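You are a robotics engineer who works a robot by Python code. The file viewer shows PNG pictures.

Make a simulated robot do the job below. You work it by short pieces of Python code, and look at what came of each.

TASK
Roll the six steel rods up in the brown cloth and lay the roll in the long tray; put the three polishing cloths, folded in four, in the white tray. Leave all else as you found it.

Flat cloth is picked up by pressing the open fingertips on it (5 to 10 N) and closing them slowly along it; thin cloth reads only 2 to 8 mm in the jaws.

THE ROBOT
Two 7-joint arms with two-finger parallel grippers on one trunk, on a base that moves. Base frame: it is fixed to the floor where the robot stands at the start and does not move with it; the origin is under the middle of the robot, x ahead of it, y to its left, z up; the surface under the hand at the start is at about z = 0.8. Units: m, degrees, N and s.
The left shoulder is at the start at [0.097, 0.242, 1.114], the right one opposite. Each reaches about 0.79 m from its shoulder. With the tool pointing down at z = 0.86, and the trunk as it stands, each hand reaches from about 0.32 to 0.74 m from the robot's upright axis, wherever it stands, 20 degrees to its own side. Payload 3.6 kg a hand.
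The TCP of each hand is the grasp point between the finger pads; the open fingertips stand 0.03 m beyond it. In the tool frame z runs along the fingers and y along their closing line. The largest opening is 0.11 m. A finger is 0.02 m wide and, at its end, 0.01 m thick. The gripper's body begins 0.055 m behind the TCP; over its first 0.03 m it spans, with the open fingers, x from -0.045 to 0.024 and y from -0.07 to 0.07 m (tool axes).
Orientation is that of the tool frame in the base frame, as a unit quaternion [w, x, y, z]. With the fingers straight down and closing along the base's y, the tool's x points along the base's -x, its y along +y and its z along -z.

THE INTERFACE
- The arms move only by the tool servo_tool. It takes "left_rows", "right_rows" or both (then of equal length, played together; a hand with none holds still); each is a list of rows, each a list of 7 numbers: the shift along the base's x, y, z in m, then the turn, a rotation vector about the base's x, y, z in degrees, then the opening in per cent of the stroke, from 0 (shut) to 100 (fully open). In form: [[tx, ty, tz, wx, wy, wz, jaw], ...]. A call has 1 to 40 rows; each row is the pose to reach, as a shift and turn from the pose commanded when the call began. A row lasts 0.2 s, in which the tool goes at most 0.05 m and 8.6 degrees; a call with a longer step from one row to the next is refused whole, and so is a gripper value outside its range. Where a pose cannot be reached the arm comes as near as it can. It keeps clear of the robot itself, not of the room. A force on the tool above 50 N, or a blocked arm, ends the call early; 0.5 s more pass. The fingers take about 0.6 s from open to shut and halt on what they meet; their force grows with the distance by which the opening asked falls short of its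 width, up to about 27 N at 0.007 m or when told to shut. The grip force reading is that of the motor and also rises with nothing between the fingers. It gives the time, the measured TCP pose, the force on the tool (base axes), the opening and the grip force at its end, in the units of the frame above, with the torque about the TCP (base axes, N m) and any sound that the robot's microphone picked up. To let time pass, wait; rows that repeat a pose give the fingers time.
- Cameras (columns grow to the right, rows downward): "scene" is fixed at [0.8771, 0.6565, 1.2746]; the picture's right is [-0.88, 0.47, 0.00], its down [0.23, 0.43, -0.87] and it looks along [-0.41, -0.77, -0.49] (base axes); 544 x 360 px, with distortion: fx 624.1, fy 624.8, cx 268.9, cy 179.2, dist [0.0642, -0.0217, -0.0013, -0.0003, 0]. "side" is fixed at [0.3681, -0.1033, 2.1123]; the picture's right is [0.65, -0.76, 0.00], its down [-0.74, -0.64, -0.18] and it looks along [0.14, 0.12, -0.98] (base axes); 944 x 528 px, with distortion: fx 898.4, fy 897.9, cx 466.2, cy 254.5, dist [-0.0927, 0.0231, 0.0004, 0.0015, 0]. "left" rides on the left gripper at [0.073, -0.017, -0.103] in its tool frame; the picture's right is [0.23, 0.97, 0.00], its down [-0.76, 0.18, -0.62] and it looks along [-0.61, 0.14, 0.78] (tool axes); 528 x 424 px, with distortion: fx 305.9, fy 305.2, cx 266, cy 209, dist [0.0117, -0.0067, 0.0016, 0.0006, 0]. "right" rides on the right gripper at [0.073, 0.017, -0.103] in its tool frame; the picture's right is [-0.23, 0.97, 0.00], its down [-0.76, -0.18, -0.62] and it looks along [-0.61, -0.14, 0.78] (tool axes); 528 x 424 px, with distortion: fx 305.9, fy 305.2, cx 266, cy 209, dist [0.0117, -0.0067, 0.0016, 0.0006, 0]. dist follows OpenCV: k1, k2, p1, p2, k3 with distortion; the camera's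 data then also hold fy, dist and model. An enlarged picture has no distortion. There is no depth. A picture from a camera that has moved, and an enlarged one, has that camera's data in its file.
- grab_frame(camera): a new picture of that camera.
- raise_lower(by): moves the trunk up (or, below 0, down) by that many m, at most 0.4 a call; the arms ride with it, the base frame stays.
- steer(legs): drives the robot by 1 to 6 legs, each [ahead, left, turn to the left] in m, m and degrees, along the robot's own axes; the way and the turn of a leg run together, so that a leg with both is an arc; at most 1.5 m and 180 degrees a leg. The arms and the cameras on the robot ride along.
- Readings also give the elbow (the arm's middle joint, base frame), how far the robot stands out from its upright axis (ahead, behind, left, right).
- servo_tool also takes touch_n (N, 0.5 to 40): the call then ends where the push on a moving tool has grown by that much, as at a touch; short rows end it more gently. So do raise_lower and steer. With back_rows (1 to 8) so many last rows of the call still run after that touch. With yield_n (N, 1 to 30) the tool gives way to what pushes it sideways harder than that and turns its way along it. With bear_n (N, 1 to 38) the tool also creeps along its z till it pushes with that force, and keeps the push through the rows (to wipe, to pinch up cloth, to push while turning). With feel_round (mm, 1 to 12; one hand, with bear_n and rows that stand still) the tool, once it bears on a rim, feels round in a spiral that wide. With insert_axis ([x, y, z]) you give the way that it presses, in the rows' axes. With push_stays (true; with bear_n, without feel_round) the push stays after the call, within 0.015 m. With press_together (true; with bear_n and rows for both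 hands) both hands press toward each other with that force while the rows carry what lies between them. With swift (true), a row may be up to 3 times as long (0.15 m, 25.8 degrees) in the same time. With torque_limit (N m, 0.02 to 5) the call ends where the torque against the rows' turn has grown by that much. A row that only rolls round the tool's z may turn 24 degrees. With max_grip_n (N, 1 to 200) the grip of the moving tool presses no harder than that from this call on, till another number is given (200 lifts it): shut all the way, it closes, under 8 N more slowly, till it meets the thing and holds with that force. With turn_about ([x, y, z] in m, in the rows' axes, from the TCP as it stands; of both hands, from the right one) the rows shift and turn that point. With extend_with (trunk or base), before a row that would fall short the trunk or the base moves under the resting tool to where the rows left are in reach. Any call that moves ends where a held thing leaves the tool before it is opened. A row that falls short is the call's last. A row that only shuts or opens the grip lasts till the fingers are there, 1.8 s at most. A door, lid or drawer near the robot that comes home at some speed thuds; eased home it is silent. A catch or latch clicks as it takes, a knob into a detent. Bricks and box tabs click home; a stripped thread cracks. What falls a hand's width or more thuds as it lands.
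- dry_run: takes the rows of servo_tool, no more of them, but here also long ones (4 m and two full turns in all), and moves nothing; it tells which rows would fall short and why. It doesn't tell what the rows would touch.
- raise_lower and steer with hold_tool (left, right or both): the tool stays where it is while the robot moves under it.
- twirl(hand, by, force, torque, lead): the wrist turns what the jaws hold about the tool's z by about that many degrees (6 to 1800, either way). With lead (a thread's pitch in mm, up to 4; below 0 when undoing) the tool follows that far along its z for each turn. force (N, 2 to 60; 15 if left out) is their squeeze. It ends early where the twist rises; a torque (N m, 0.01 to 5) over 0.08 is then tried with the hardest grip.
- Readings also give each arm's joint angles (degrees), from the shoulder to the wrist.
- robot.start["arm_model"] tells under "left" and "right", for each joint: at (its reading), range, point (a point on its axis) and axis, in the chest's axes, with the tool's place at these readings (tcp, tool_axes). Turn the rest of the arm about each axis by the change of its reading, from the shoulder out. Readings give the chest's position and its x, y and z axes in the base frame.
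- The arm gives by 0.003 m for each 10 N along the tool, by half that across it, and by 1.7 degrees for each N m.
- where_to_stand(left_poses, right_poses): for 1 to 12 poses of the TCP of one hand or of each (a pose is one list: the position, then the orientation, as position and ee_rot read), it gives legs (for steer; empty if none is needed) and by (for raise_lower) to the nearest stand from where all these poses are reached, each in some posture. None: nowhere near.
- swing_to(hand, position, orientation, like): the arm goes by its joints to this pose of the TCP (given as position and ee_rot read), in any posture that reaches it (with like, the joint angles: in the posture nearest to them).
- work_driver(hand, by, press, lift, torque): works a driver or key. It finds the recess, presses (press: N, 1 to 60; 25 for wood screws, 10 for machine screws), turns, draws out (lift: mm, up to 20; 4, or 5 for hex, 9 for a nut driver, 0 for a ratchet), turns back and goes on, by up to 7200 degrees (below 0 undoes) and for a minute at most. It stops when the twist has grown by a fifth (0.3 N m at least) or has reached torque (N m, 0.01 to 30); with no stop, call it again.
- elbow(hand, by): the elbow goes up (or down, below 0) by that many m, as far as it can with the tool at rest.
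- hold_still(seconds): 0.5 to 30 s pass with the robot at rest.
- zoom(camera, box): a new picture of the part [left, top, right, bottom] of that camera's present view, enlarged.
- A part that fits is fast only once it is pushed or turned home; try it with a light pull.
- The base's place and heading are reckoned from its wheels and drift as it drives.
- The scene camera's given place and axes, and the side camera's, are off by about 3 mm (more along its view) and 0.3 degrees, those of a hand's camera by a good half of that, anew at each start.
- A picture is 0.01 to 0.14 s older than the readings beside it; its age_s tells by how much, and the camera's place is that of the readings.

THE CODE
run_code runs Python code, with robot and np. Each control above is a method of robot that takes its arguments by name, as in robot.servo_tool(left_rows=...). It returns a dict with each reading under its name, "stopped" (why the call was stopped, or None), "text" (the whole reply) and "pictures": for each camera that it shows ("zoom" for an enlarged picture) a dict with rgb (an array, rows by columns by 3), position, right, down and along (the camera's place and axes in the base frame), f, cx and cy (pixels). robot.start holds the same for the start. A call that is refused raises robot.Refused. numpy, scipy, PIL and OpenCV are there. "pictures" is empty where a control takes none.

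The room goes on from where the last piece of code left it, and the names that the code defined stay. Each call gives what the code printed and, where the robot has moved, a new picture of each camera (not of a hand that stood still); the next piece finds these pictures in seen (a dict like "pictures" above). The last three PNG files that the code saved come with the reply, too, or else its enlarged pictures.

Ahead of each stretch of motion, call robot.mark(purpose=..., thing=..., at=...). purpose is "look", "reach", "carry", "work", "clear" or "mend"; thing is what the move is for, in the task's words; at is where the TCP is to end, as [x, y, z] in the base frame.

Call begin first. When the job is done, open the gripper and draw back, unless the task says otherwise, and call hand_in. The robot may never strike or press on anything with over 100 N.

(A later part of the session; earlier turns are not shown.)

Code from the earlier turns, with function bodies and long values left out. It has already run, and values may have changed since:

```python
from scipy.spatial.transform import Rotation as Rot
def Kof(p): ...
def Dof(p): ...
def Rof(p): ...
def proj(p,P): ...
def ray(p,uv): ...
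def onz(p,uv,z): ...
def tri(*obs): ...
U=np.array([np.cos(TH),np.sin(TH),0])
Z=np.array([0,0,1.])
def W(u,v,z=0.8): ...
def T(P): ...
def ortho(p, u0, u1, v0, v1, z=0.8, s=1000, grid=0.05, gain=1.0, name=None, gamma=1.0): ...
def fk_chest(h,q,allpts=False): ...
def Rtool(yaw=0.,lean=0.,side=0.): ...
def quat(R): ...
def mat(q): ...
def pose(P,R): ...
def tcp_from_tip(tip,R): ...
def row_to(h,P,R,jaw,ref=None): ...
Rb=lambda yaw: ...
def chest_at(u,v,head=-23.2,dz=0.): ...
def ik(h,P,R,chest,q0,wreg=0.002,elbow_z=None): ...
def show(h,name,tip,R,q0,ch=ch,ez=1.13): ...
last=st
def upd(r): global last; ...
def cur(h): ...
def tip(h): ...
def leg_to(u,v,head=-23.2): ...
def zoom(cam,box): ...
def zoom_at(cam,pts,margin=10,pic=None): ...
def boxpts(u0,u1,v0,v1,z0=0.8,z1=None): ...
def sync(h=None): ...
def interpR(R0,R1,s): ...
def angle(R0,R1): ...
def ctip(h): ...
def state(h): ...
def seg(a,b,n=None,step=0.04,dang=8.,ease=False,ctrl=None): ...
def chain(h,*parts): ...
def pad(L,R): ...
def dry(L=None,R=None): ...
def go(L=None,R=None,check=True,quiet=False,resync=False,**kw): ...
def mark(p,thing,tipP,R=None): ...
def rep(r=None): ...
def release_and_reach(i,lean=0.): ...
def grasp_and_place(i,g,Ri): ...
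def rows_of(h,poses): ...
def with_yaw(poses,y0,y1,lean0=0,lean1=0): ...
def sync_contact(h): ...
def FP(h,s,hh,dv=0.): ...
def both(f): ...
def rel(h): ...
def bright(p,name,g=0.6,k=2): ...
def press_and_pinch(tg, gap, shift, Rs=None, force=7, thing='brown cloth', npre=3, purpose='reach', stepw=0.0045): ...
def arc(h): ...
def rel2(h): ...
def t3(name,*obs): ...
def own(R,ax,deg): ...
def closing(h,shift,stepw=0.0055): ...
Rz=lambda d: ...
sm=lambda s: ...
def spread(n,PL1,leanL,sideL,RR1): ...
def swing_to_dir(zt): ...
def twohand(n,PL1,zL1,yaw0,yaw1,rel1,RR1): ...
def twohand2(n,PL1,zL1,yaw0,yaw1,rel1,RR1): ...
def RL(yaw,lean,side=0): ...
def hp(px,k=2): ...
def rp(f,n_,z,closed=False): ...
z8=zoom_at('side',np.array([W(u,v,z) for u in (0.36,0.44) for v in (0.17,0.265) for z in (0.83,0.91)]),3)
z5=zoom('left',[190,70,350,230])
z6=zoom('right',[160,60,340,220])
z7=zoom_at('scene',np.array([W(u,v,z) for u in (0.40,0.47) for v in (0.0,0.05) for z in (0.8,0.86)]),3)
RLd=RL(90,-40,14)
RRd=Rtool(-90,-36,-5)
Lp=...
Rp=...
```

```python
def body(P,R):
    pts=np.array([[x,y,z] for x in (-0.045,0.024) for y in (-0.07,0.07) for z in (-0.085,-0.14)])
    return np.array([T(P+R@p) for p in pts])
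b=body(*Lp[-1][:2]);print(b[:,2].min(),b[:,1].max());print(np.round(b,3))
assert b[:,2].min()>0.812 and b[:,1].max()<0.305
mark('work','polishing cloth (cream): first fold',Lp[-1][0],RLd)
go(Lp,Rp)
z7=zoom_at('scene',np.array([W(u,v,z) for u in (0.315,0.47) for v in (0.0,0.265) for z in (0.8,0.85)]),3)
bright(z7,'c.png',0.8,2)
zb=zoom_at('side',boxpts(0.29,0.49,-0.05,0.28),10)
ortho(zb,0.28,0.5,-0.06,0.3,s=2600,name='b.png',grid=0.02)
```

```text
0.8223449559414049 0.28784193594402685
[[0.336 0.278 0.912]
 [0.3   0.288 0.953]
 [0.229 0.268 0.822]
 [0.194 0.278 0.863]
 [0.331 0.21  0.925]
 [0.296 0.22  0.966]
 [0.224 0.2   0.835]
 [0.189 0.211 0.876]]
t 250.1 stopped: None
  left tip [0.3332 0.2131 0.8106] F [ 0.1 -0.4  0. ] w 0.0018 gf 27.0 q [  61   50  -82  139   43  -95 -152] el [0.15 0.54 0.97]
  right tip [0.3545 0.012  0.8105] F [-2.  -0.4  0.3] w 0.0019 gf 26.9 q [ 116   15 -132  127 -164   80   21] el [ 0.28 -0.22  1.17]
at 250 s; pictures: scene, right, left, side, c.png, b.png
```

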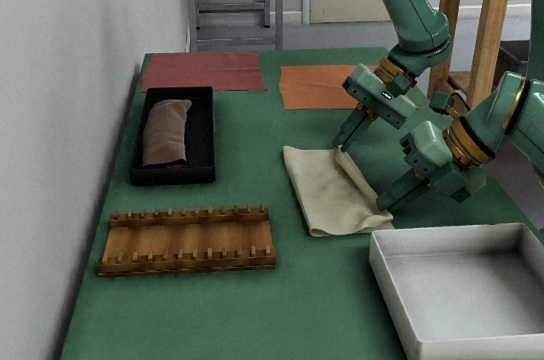

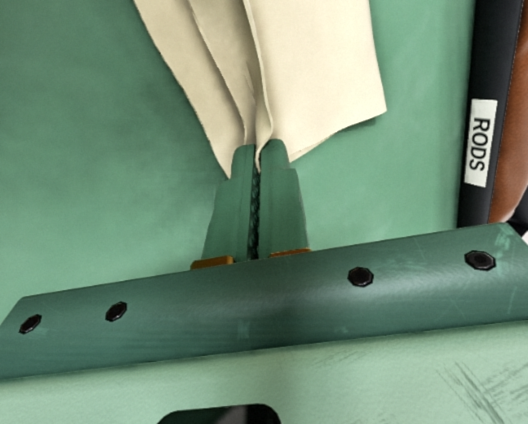

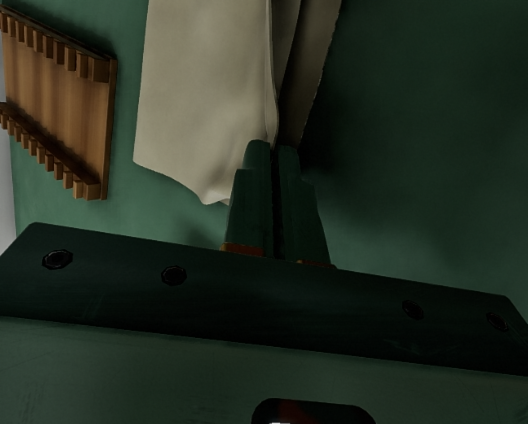

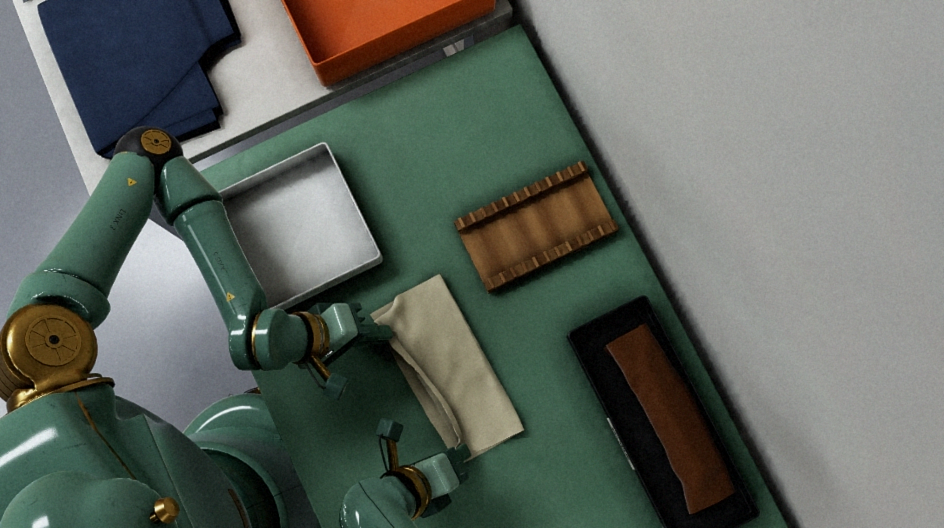

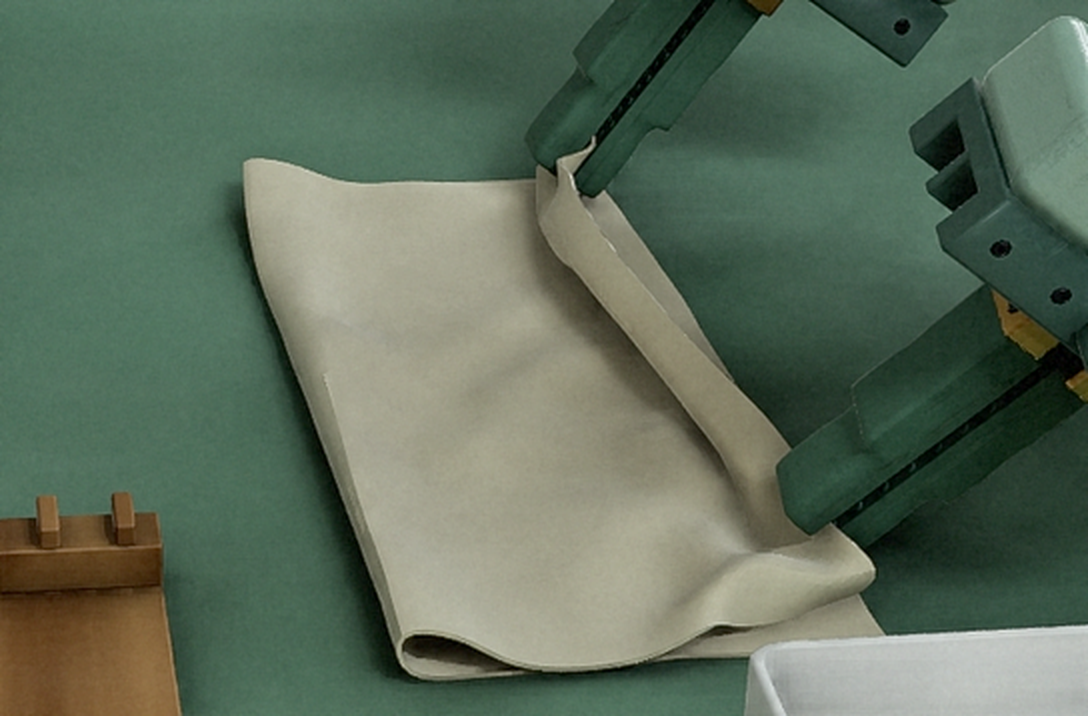

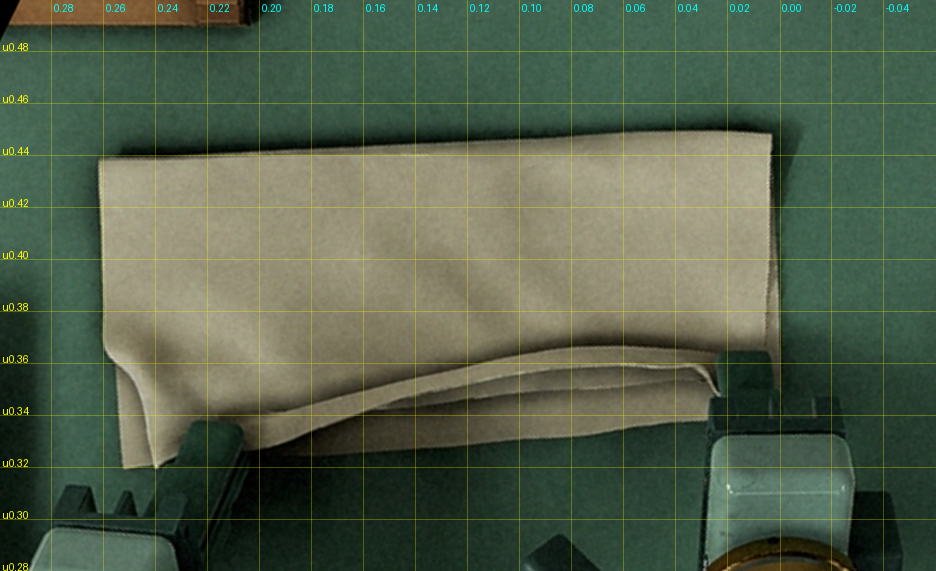

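```python
P0,R0,_=state('left');yax=R0[:,1]*np.sign(R0[2,1]);d=R0[:,2]
RLp=Rtool(180,12,0)
Lp=chain('left',((P0+yax*0.007,R0,0.016),dict(n=2)),((P0+yax*0.007-d*0.022,R0,0.018),dict(n=2)),
  ((W(0.42,0.085,0.85),RLp,0.055),dict(ease=True,ctrl=[W(0.29,0.215,0.885),W(0.41,0.17,0.90)])))
print(len(Lp),dry(Lp,None))
for p in Lp[-8:]: print(T(p[0]))
```

```text
22 every row is in reach
[0.3927 0.1455 0.877 ]
[0.4009 0.1344 0.8736]
[0.4075 0.1234 0.8694]
[0.4124 0.1131 0.8649]
[0.4159 0.1038 0.8603]
[0.4181 0.0958 0.8561]
[0.4194 0.0895 0.8526]
[0.42  0.085 0.85 ]
at 250 s; pictures: scene, side
```

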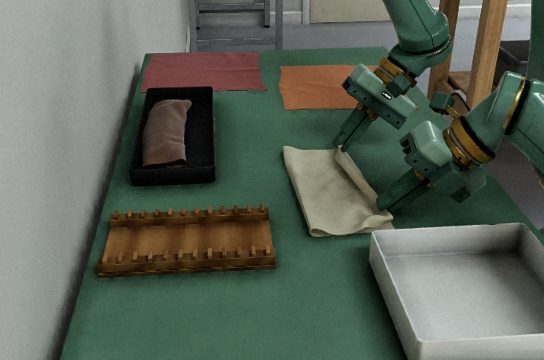

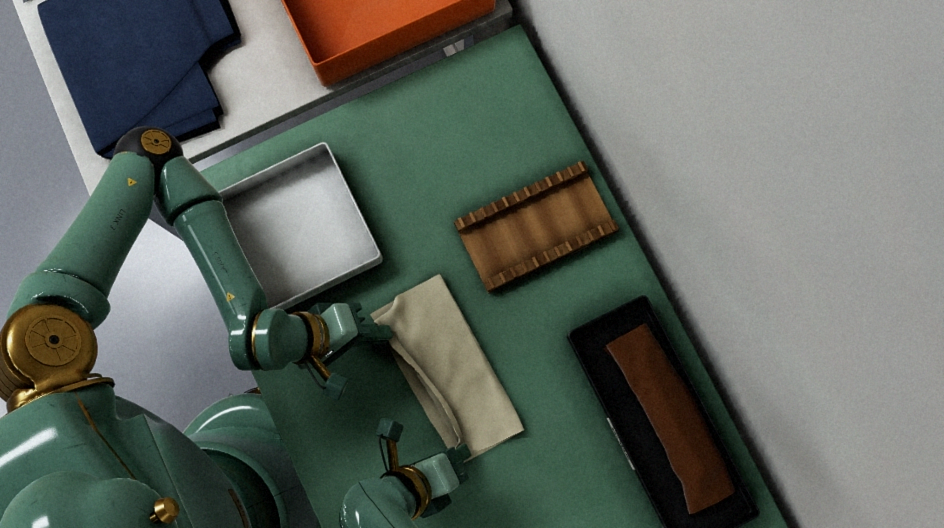

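```python
Lp=chain('left',((P0+yax*0.007,R0,0.016),dict(n=2)),((P0+yax*0.007-d*0.022,R0,0.018),dict(n=2)),
  ((W(0.417,0.087,0.835),RLp,0.098),dict(ease=True,ctrl=[W(0.29,0.215,0.885),W(0.41,0.15,0.91)])))
mark('mend','polishing cloth (cream): hold it down to pull the ruck out',Lp[-1][0],RLp)
go(Lp,None)
z7=zoom_at('scene',np.array([W(u,v,z) for u in (0.315,0.47) for v in (0.0,0.265) for z in (0.8,0.85)]),3)
bright(z7,'c.png',0.8,2)
zb=zoom_at('side',boxpts(0.29,0.49,-0.05,0.28),10)
ortho(zb,0.28,0.5,-0.06,0.3,s=2600,name='b.png',grid=0.02)
```

```text
t 255.2 stopped: None
  left tip [0.4164 0.0874 0.8327] F [ 0.  -0.3  0.1] w 0.0988 gf 0.0 q [  88    4  -78   63  125 -124  -79] el [0.28 0.31 1.04]
  right tip [0.3547 0.0121 0.8106] F [-1.9 -0.7  0.4] w 0.0019 gf 26.3 q [ 116   15 -132  127 -164   80   21] el [ 0.28 -0.22  1.17]
at 255 s; pictures: scene, left, side, c.png, b.png
```

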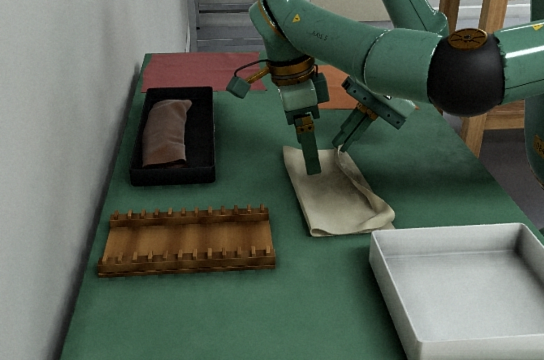

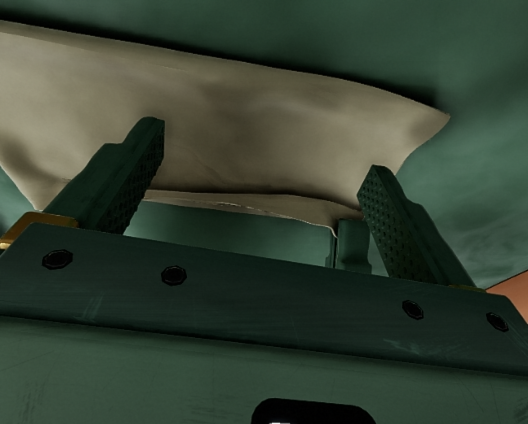

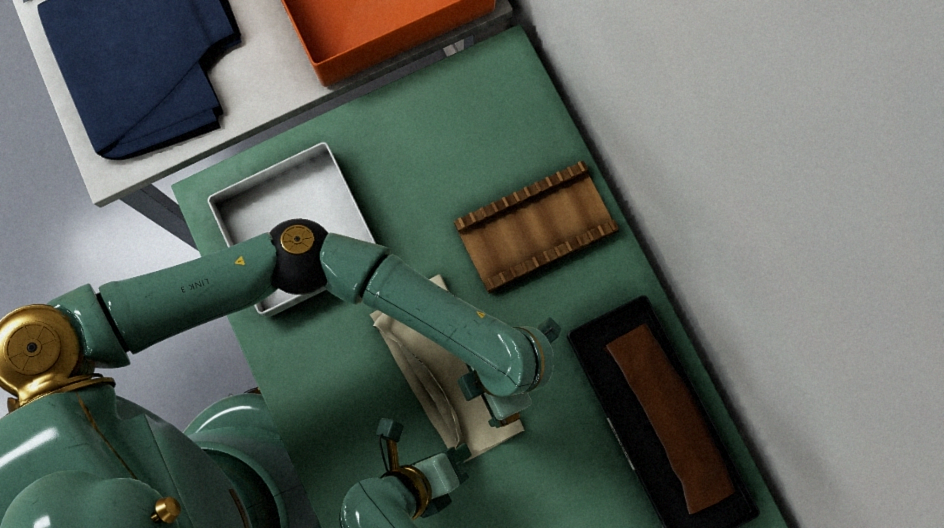

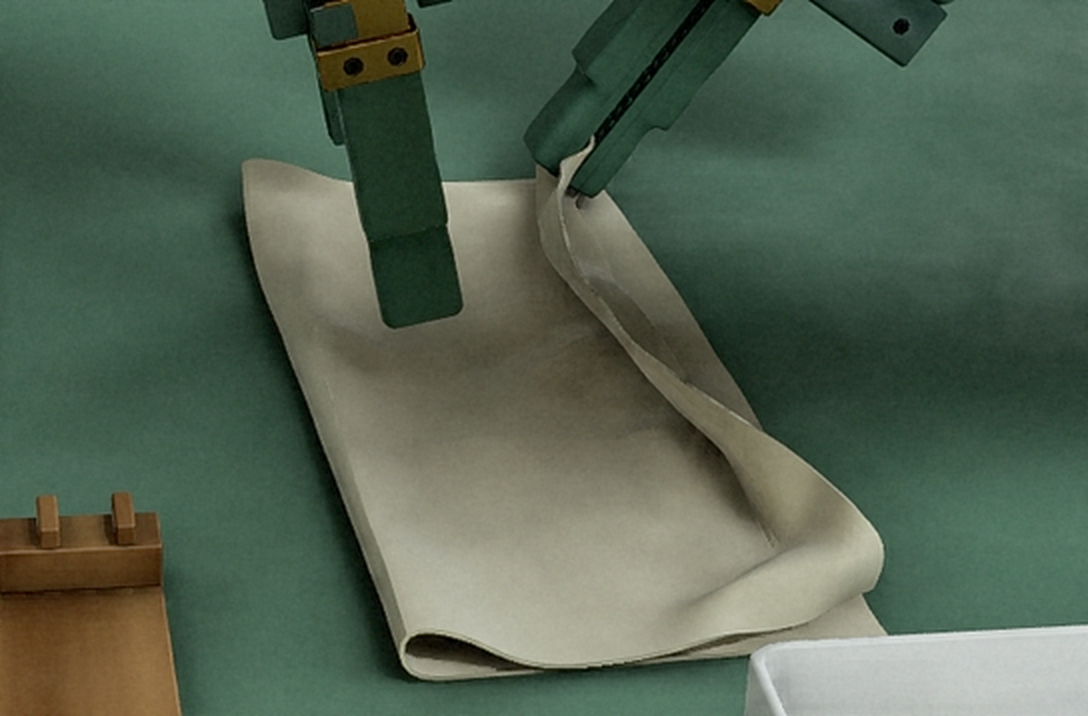

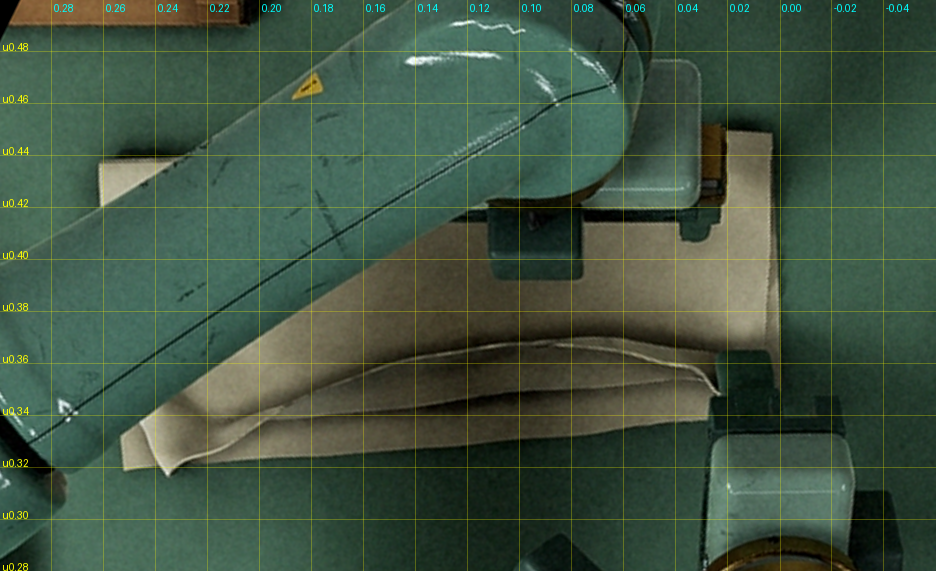

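```python
Lp=chain('left',((W(0.417,0.087,0.812),RLp,0.098),dict(n=1)),((W(0.417,0.087,0.800),RLp,0.098),dict(n=3)))
go(Lp,None,touch_n=4)
if last['stopped']: sync_contact('left')
Rp=chain('right',((W(0.326,0.008,0.8125),RRd,0.0),dict(n=5)))
mark('mend','polishing cloth (cream): pull the ruck out',Rp[-1][0],RRd)
go(None,Rp,touch_n=2.0)
z7=zoom_at('scene',np.array([W(u,v,z) for u in (0.30,0.47) for v in (0.0,0.265) for z in (0.8,0.85)]),3)
bright(z7,'c.png',0.8,2)
zb=zoom_at('side',boxpts(0.29,0.49,-0.05,0.28),10)
ortho(zb,0.28,0.5,-0.06,0.3,s=2600,name='b.png',grid=0.02)
```

```text
t 257.4 stopped: stopped in row 4 (left hand): the force on the tool changed by as much as was asked; the commanded pose now lies on the row's line, as far along as the tool got
  left tip [0.4159 0.0873 0.8019] F [ 0.1 -0.1  1.1] w 0.0958 gf 0.3 q [  84    3  -78   61  120 -121  -82] el [0.28 0.31 1.02]
  right tip [0.3544 0.012  0.8107] F [-1.8 -0.6  0. ] w 0.0019 gf 26.8 q [ 116   15 -132  127 -164   80   21] el [ 0.28 -0.22  1.17]
   stopped in row 4 (left hand): the force on the tool changed by as much as was asked; the commanded pose now lies on the row's line, as far along as the tool got
t 259.3 stopped: None
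  left tip [0.4159 0.0874 0.8018] F [-0.8 -0.6  1.8] w 0.0958 gf 0.0 q [  84    3  -78   61  120 -121  -82] el [0.28 0.31 1.02]
  right tip [0.3266 0.0085 0.81  ] F [-1.1 -0.4  0.5] w 0.0019 gf 26.7 q [ 124    5 -140  132 -164   76   38] el [ 0.28 -0.17  1.21]
at 259 s; pictures: scene, right, left, side, c.png, b.png
```

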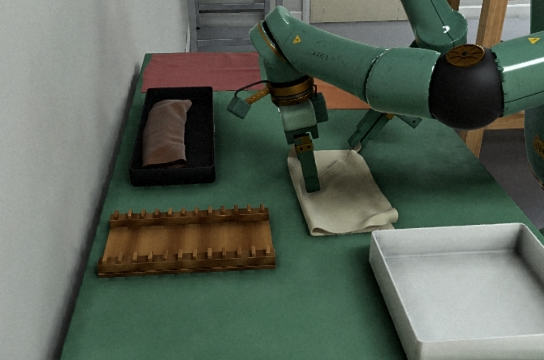

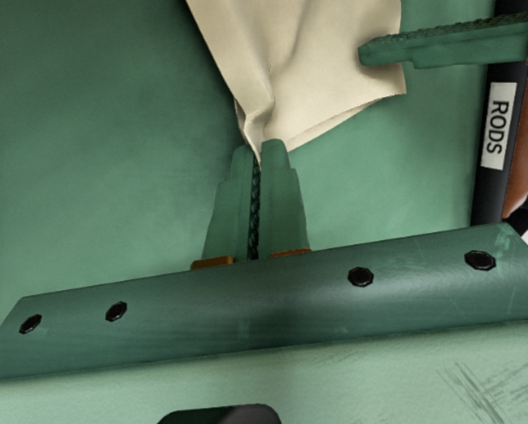

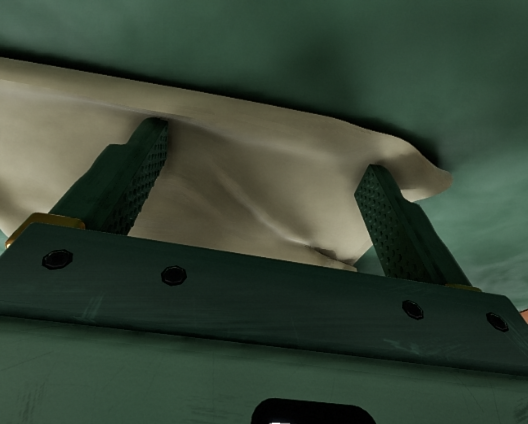

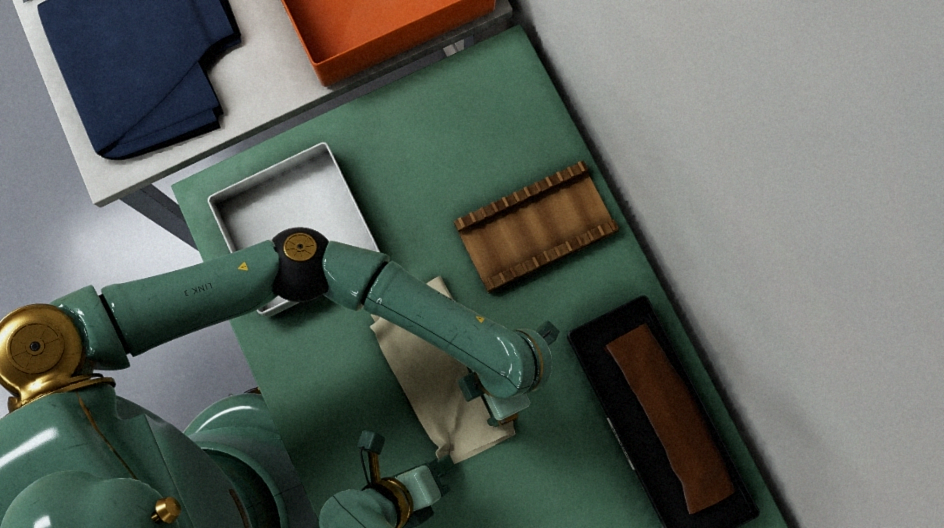

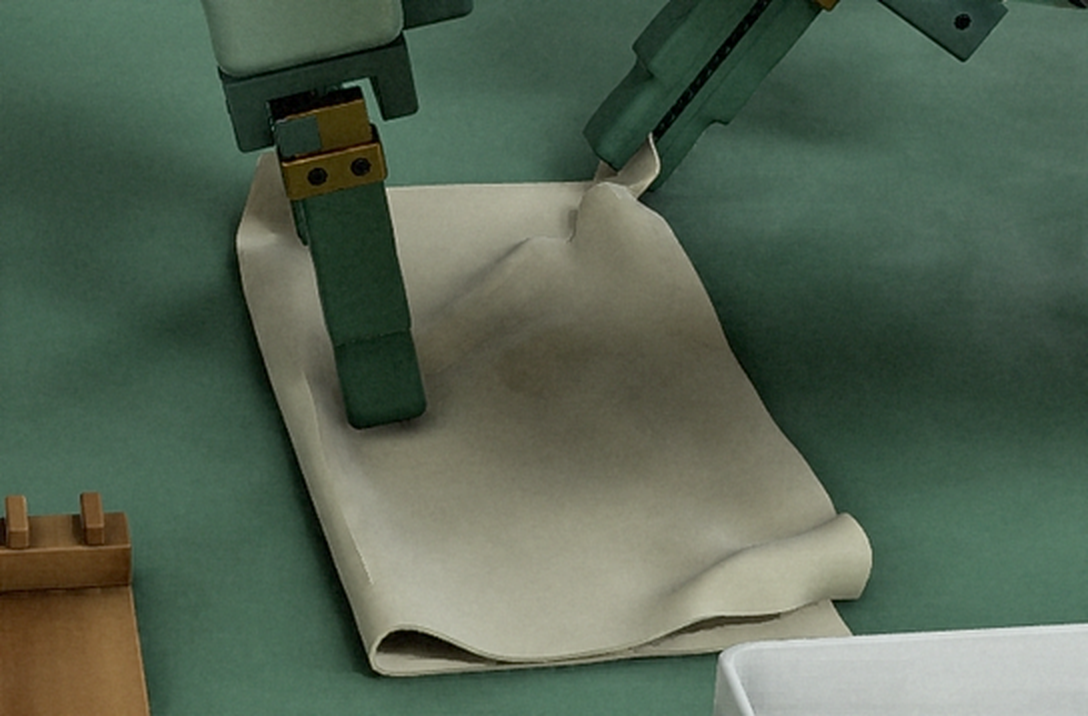

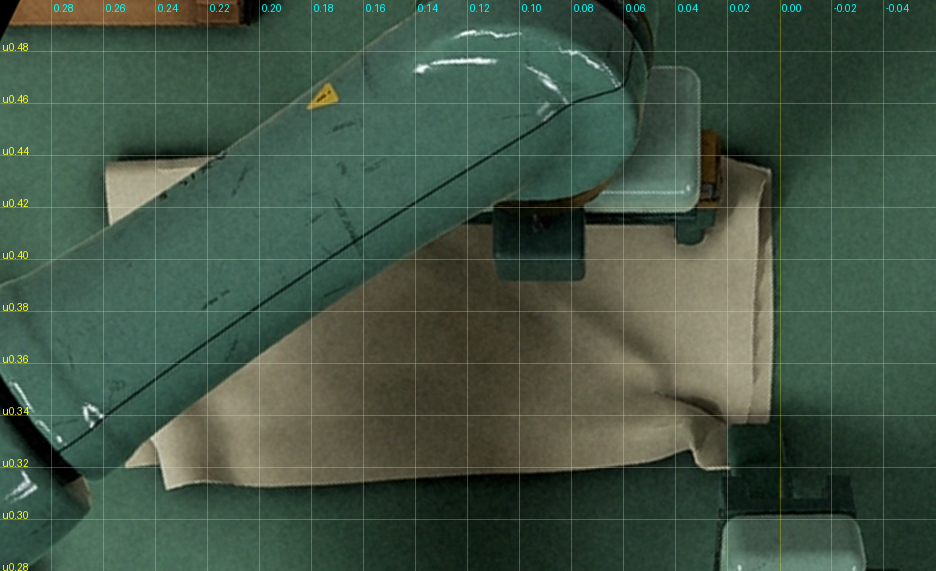

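```python
R0=RRd;yax=R0[:,1]*np.sign(R0[2,1]);d=R0[:,2]
P0=W(0.333,0.003,0.8125)
Rp=chain('right',((P0,R0,0.0),dict(n=1)),((P0+yax*0.007,R0,0.016),dict(n=2)),((P0+yax*0.007-d*0.024,R0,0.018),dict(n=2)),
  ((W(0.30,-0.13,0.91),Rtool(-90,-10,-3),0.03),dict(n=7,ease=True,ctrl=[W(0.295,-0.01,0.89)])))
RLc=Rtool(183,0,0)
a=state('left')
Lp=[a]*5+chain('left',((W(0.381,0.131,0.825),RLc,0.032),dict(n=7,ease=True,ctrl=[W(0.417,0.087,0.845),W(0.385,0.127,0.85)])))
print(dry(Lp,Rp))
mark('reach','polishing cloth (cream): middle, for the second fold',Lp[-1][0],RLc)
go(Lp,Rp)
z7=zoom_at('scene',np.array([W(u,v,z) for u in (0.30,0.47) for v in (0.0,0.265) for z in (0.8,0.85)]),3)
bright(z7,'c.png',0.8,2)
zb=zoom_at('side',boxpts(0.29,0.49,-0.05,0.28),10)
ortho(zb,0.28,0.5,-0.06,0.3,s=2600,name='b.png',grid=0.02)
```

```text
every row is in reach
t 262.4 stopped: None
  left tip [0.3815 0.1307 0.8255] F [ 0.2 -0.2  0.5] w 0.0319 gf 0.1 q [  84   19  -80   94  112 -117  -65] el [0.27 0.4  1.03]
  right tip [ 0.3007 -0.13    0.9072] F [-0.3 -0.1 -0.2] w 0.0294 gf 0.0 q [ 140   51 -131  135 -111   73  -32] el [ 0.16 -0.39  1.23]
at 262 s; pictures: scene, right, left, side, c.png, b.png
```

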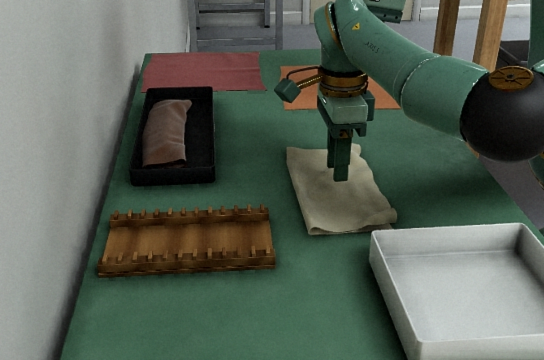

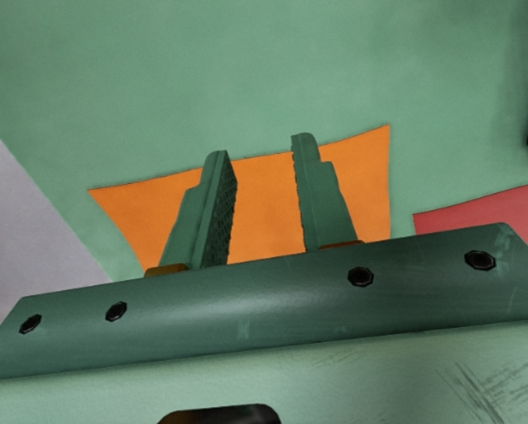

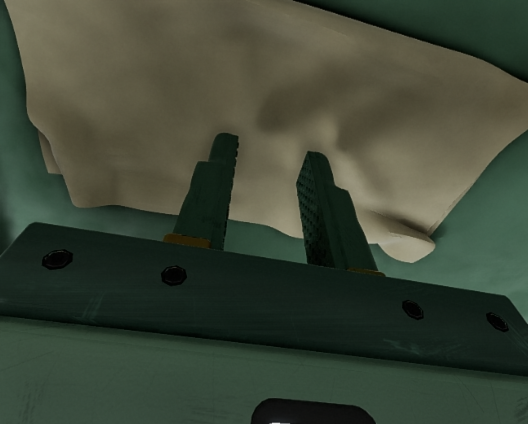

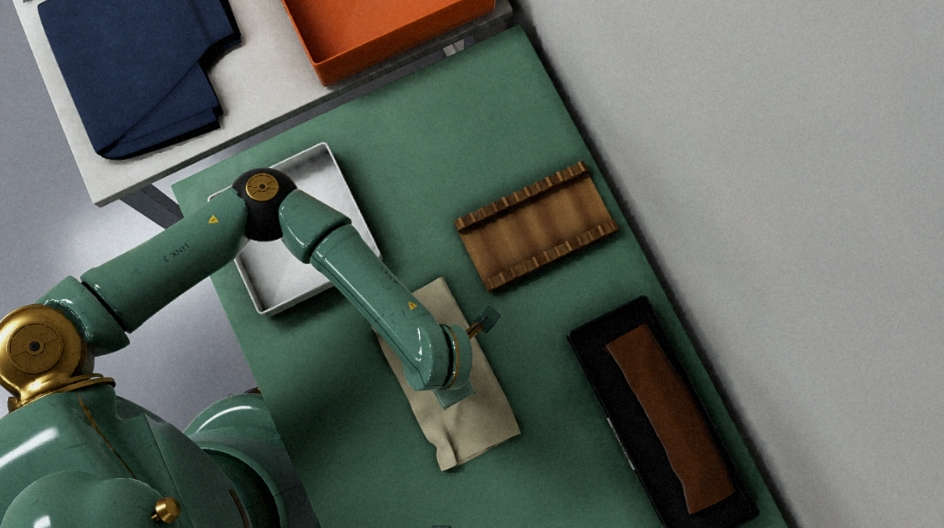

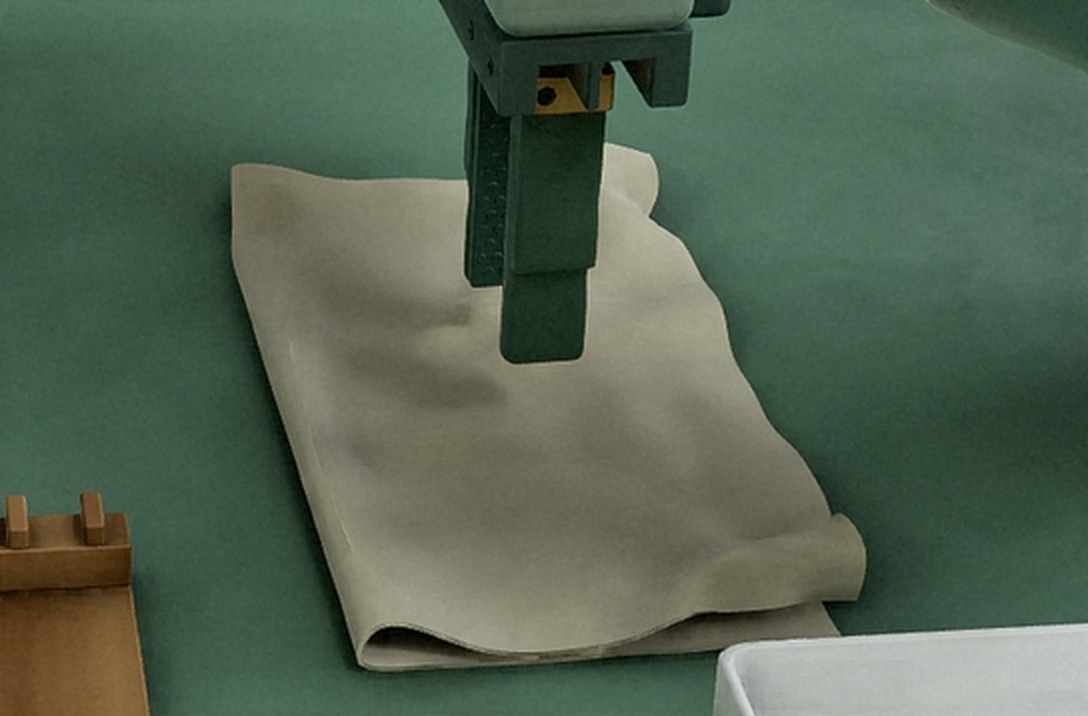

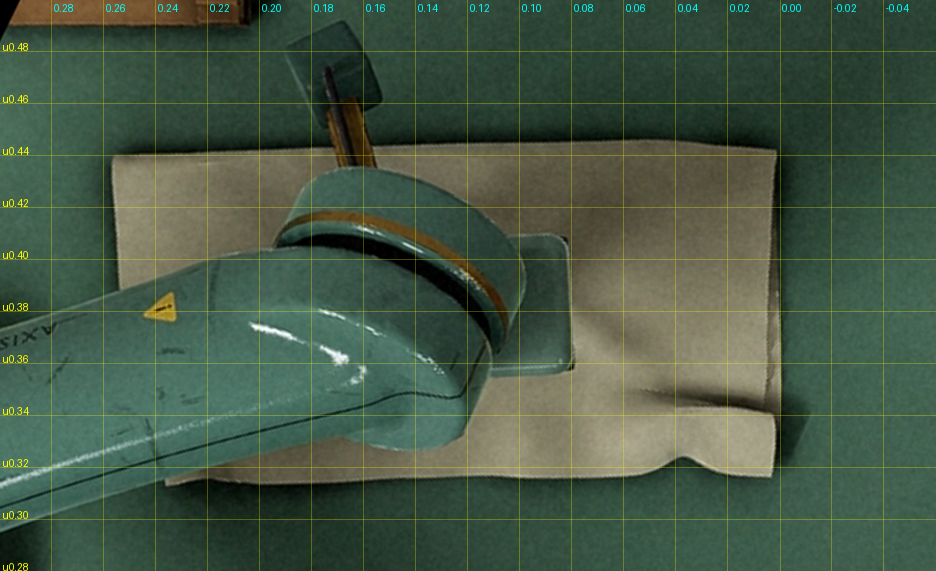

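```python
pl=robot.grab_frame(camera='left')['pictures']['left']
ortho(pl,0.28,0.5,-0.06,0.3,z=0.803,s=2600,name='a.png',grid=0.02,gamma=0.7)
print(T(tip('left')))
```

```text
[0.3815 0.1307 0.8255]
at 262 s; pictures: a.png
```

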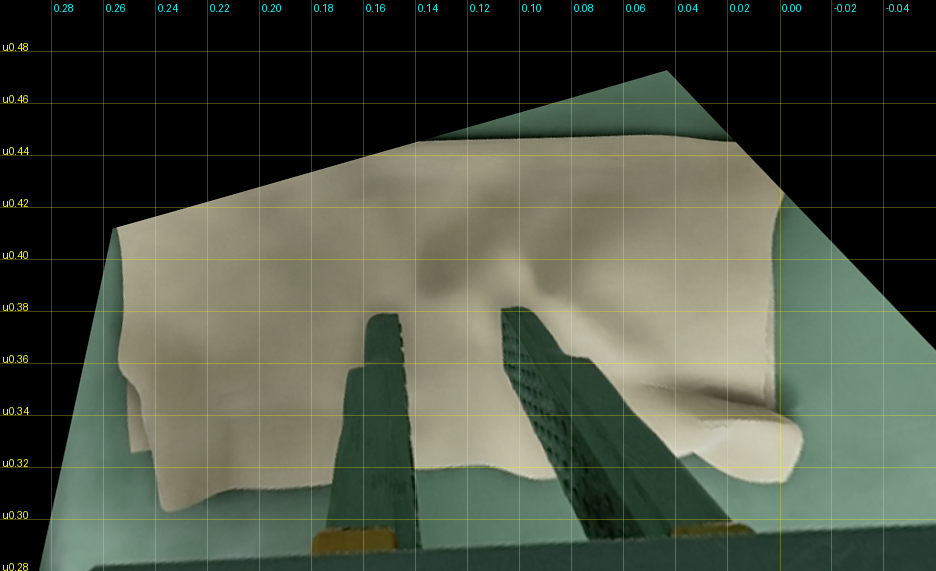

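```python
press_and_pinch({'left':W(0.384,0.1275,0.803)},0.038,{'left':np.zeros(3)},Rs={'left':Rtool(182)},thing='polishing cloth (cream): middle, for the second fold',npre=2)
z7=zoom_at('scene',np.array([W(u,v,z) for u in (0.30,0.47) for v in (0.0,0.265) for z in (0.8,0.85)]),3)
bright(z7,'c.png',0.8,2)
z5=zoom('left',[150,20,400,250]);bright(z5,'a.png',0.7,2)
```

```text
t 264.3 stopped: None
  left tip [0.3846 0.1273 0.8   ] F [0.  0.4 9.3] w 0.0379 gf 0.1 q [  81   18  -80   92  108 -115  -68] el [0.27 0.39 1.01]
  right tip [ 0.3004 -0.1299  0.9073] F [-0.3 -0.2 -0.3] w 0.0294 gf 0.1 q [ 140   51 -131  135 -111   73  -32] el [ 0.16 -0.39  1.23]
t 271.9 stopped: None
  left tip [0.3844 0.1272 0.8   ] F [0.7 0.5 6.6] w 0.0022 gf 10.5 q [  81   18  -80   92  108 -115  -68] el [0.27 0.39 1.01]
  right tip [ 0.3006 -0.1298  0.9073] F [-0.2 -0.4 -0.3] w 0.0294 gf 0.1 q [ 140   51 -131  135 -111   73  -32] el [ 0.16 -0.39  1.23]
at 272 s; pictures: scene, left, side, c.png, a.png
```

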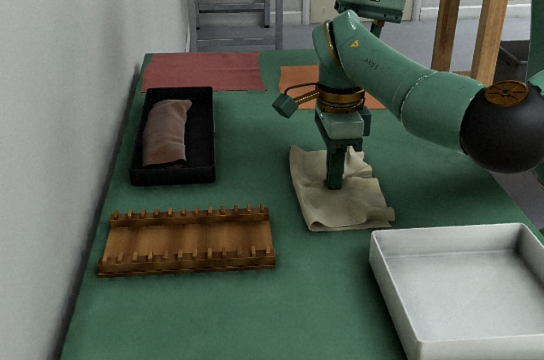

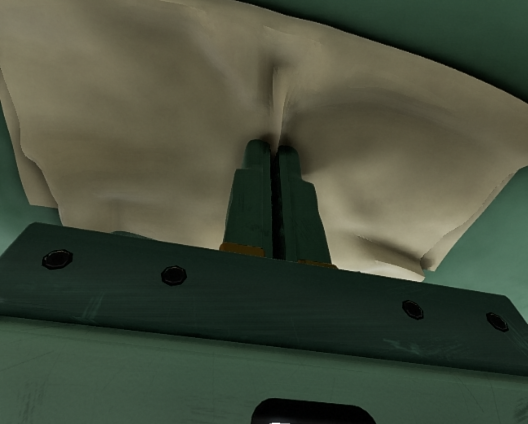

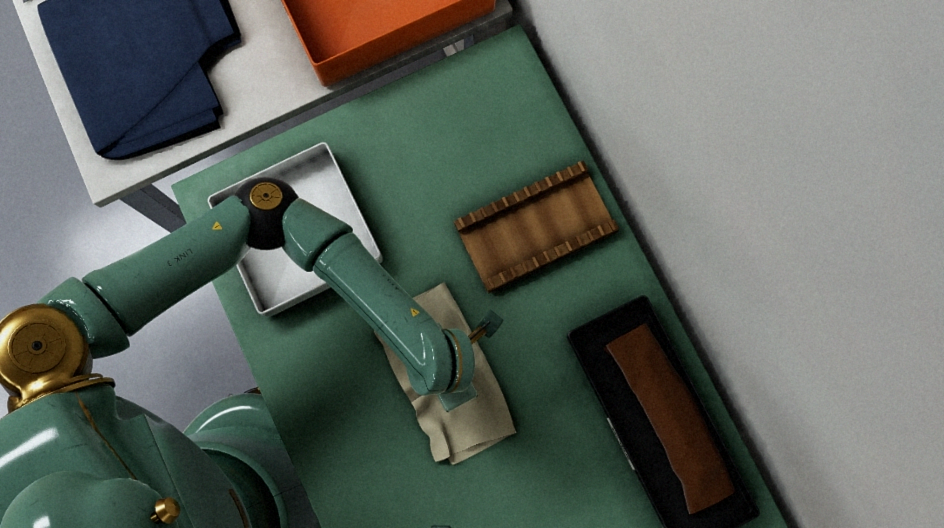

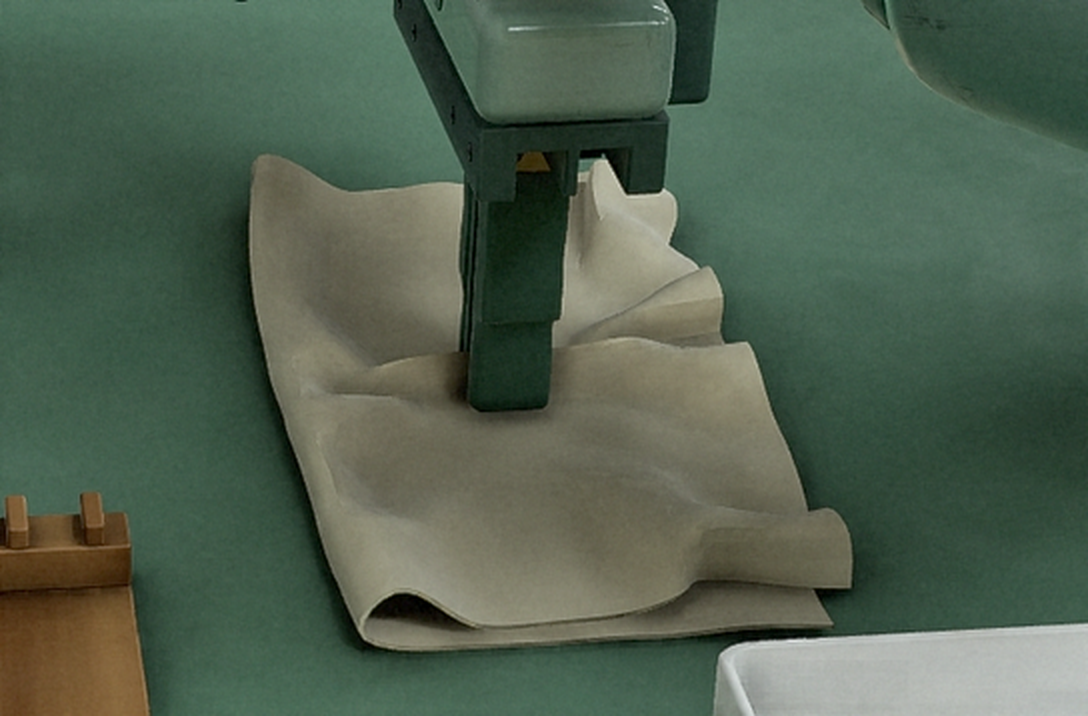

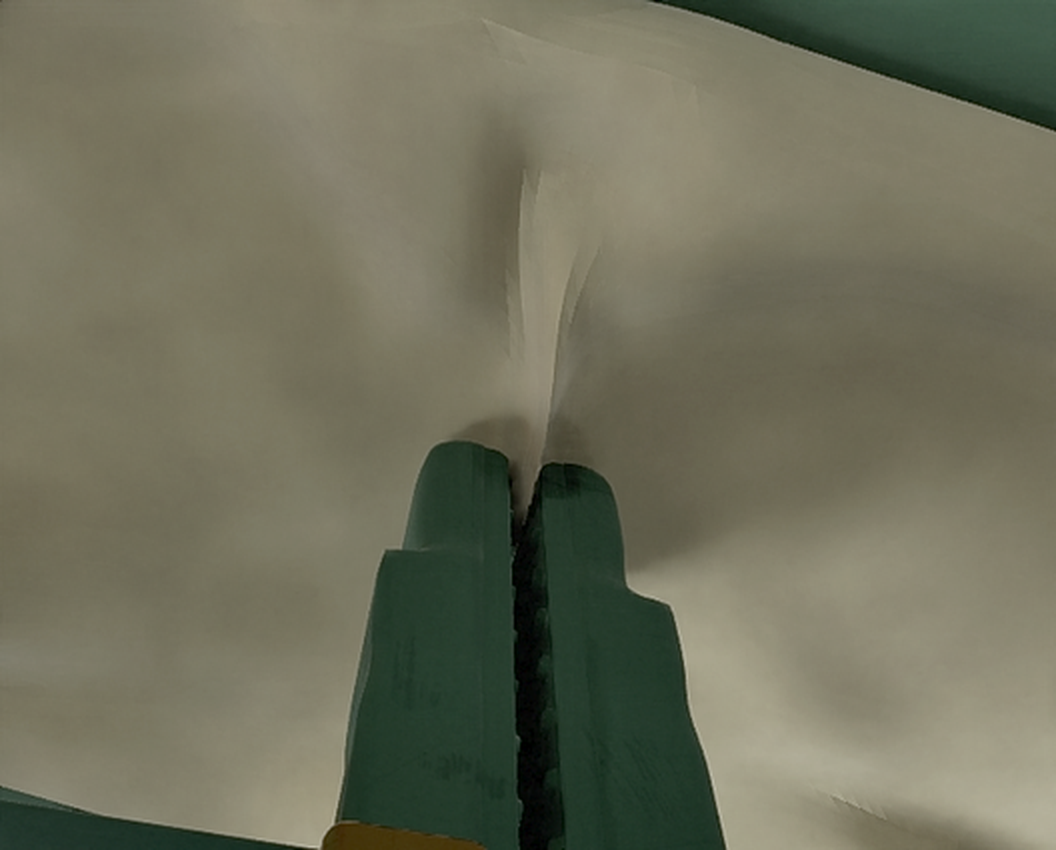

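```python
pl=robot.grab_frame(camera='left')['pictures']['left']
ortho(pl,0.28,0.5,-0.06,0.3,z=0.803,s=2600,name='a.png',grid=0.02,gamma=0.7)
zb=zoom_at('side',boxpts(0.29,0.49,-0.05,0.28),10)
ortho(zb,0.28,0.5,-0.06,0.3,s=2600,name='b.png',grid=0.02)
z8=zoom_at('scene',np.array([W(u,v,z) for u in (0.31,0.45) for v in (0.09,0.17) for z in (0.8,0.83)]),3)
bright(z8,'c.png',0.8,2)
```

```text
at 272 s; pictures: a.png, b.png, c.png
```

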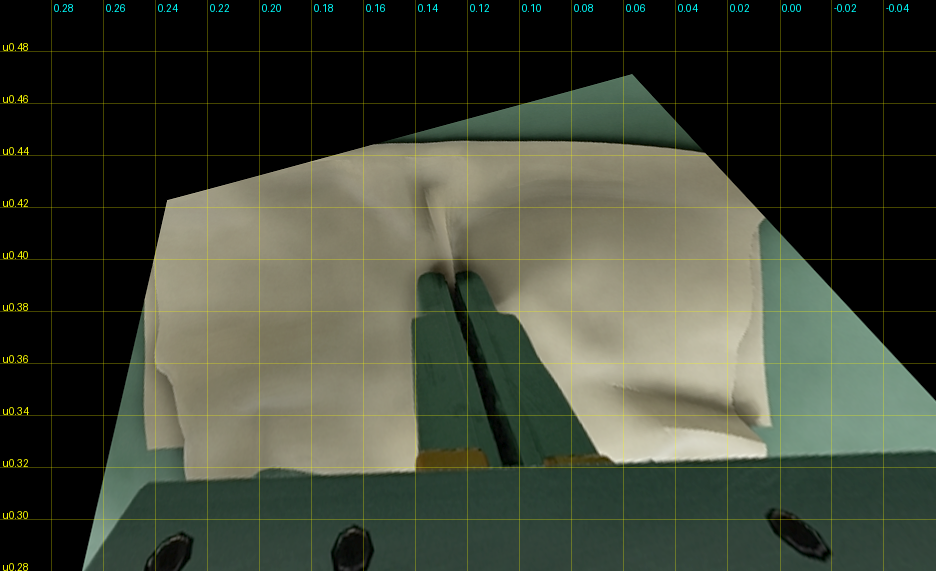

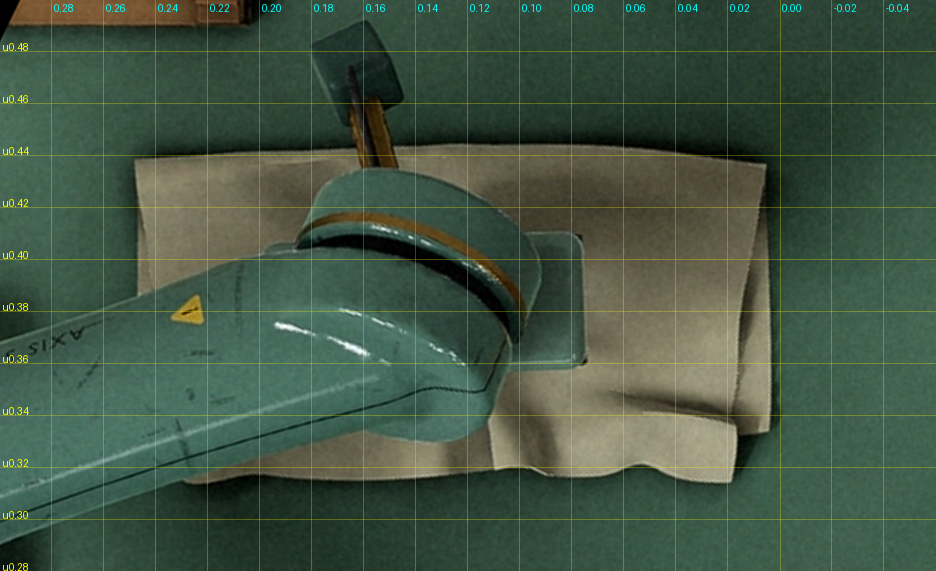

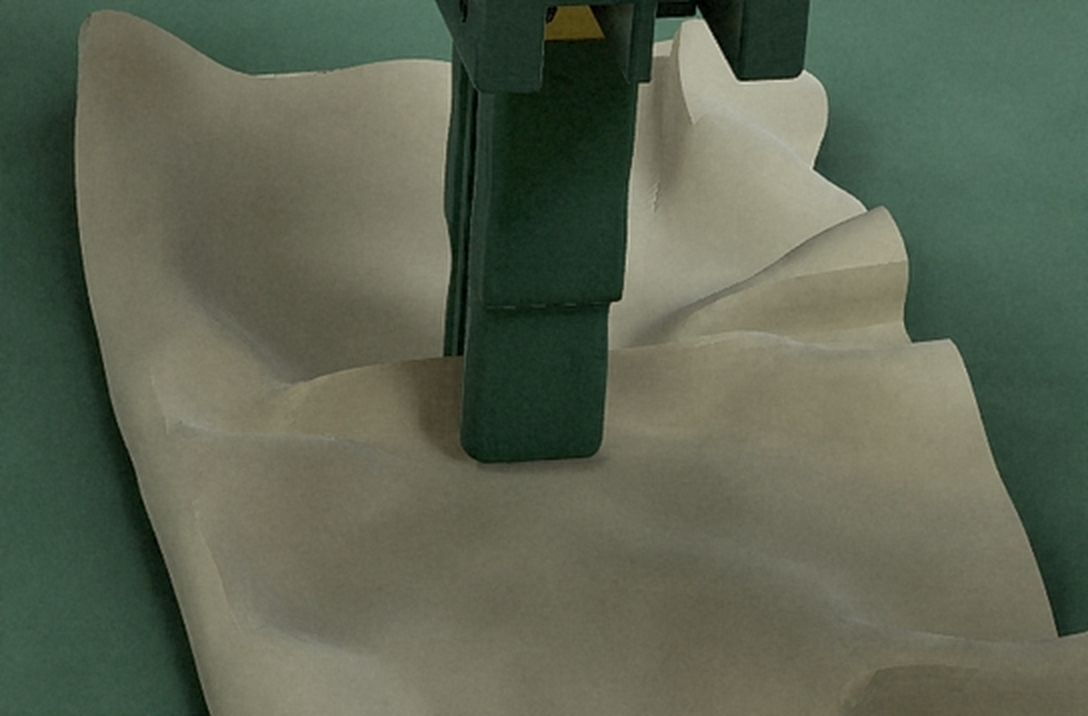

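```python
def pair(c,phi,z,half=0.052,drag=0.,outL=18,outR=26):
    # c=(u,v) centre of the crease, phi: direction from right hand to left hand (0=+u, 90=+v); drag>0: hands lean to the left of that direction
    Rzz=Rot.from_rotvec(Z*np.radians(phi)).as_matrix();e=Rzz@U
    D=Rot.from_rotvec(-e*np.radians(drag)).as_matrix()
    C=W(c[0],c[1],z)
    return (C+e*half,D@Rzz@Rtool(180,outL,0)),(C-e*half,D@Rzz@Rtool(180,-outR,0))
def raw_dry(L,R):
    return dry(L,R)
sL,sR=state('left'),state('right')
(l0,r0)=pair((0.381,0.1275),2,0.83)
(l1,r1)=pair((0.36,0.16),15,0.96)
(l2,r2)=pair((0.35,0.40),88,0.95,drag=10)
(l3,r3)=pair((0.232,0.415),90,0.825,drag=30)
def via(h,ps,j=0.0):
    return chain(h,*[((p[0],p[1],j),dict(n=n)) for p,n in ps])
Lp=via('left',[(l0,12),(l1,4),(l2,12),(l3,6)]);Rp=via('right',[(r0,12),(r1,4),(r2,12),(r3,6)])
print(dry(Lp,Rp))
for p in (l3,r3):
    b=body(*p);print(np.round(b[np.argsort(b[:,2])[:2]],3))
```

```text
right hand would fall short: row 34 (row 34: joint 2, 5 at its end (1 is at the shoulder); short by 0.021 m and 2.0 degrees; another posture of the arm reaches the last pose; with extend_with the robot looks for a place from which the rows are in reach)
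[[0.135 0.516 0.854]
 [0.124 0.45  0.872]]
[[0.143 0.285 0.839]
 [0.128 0.347 0.865]]
at 272 s; pictures: scene, side
```

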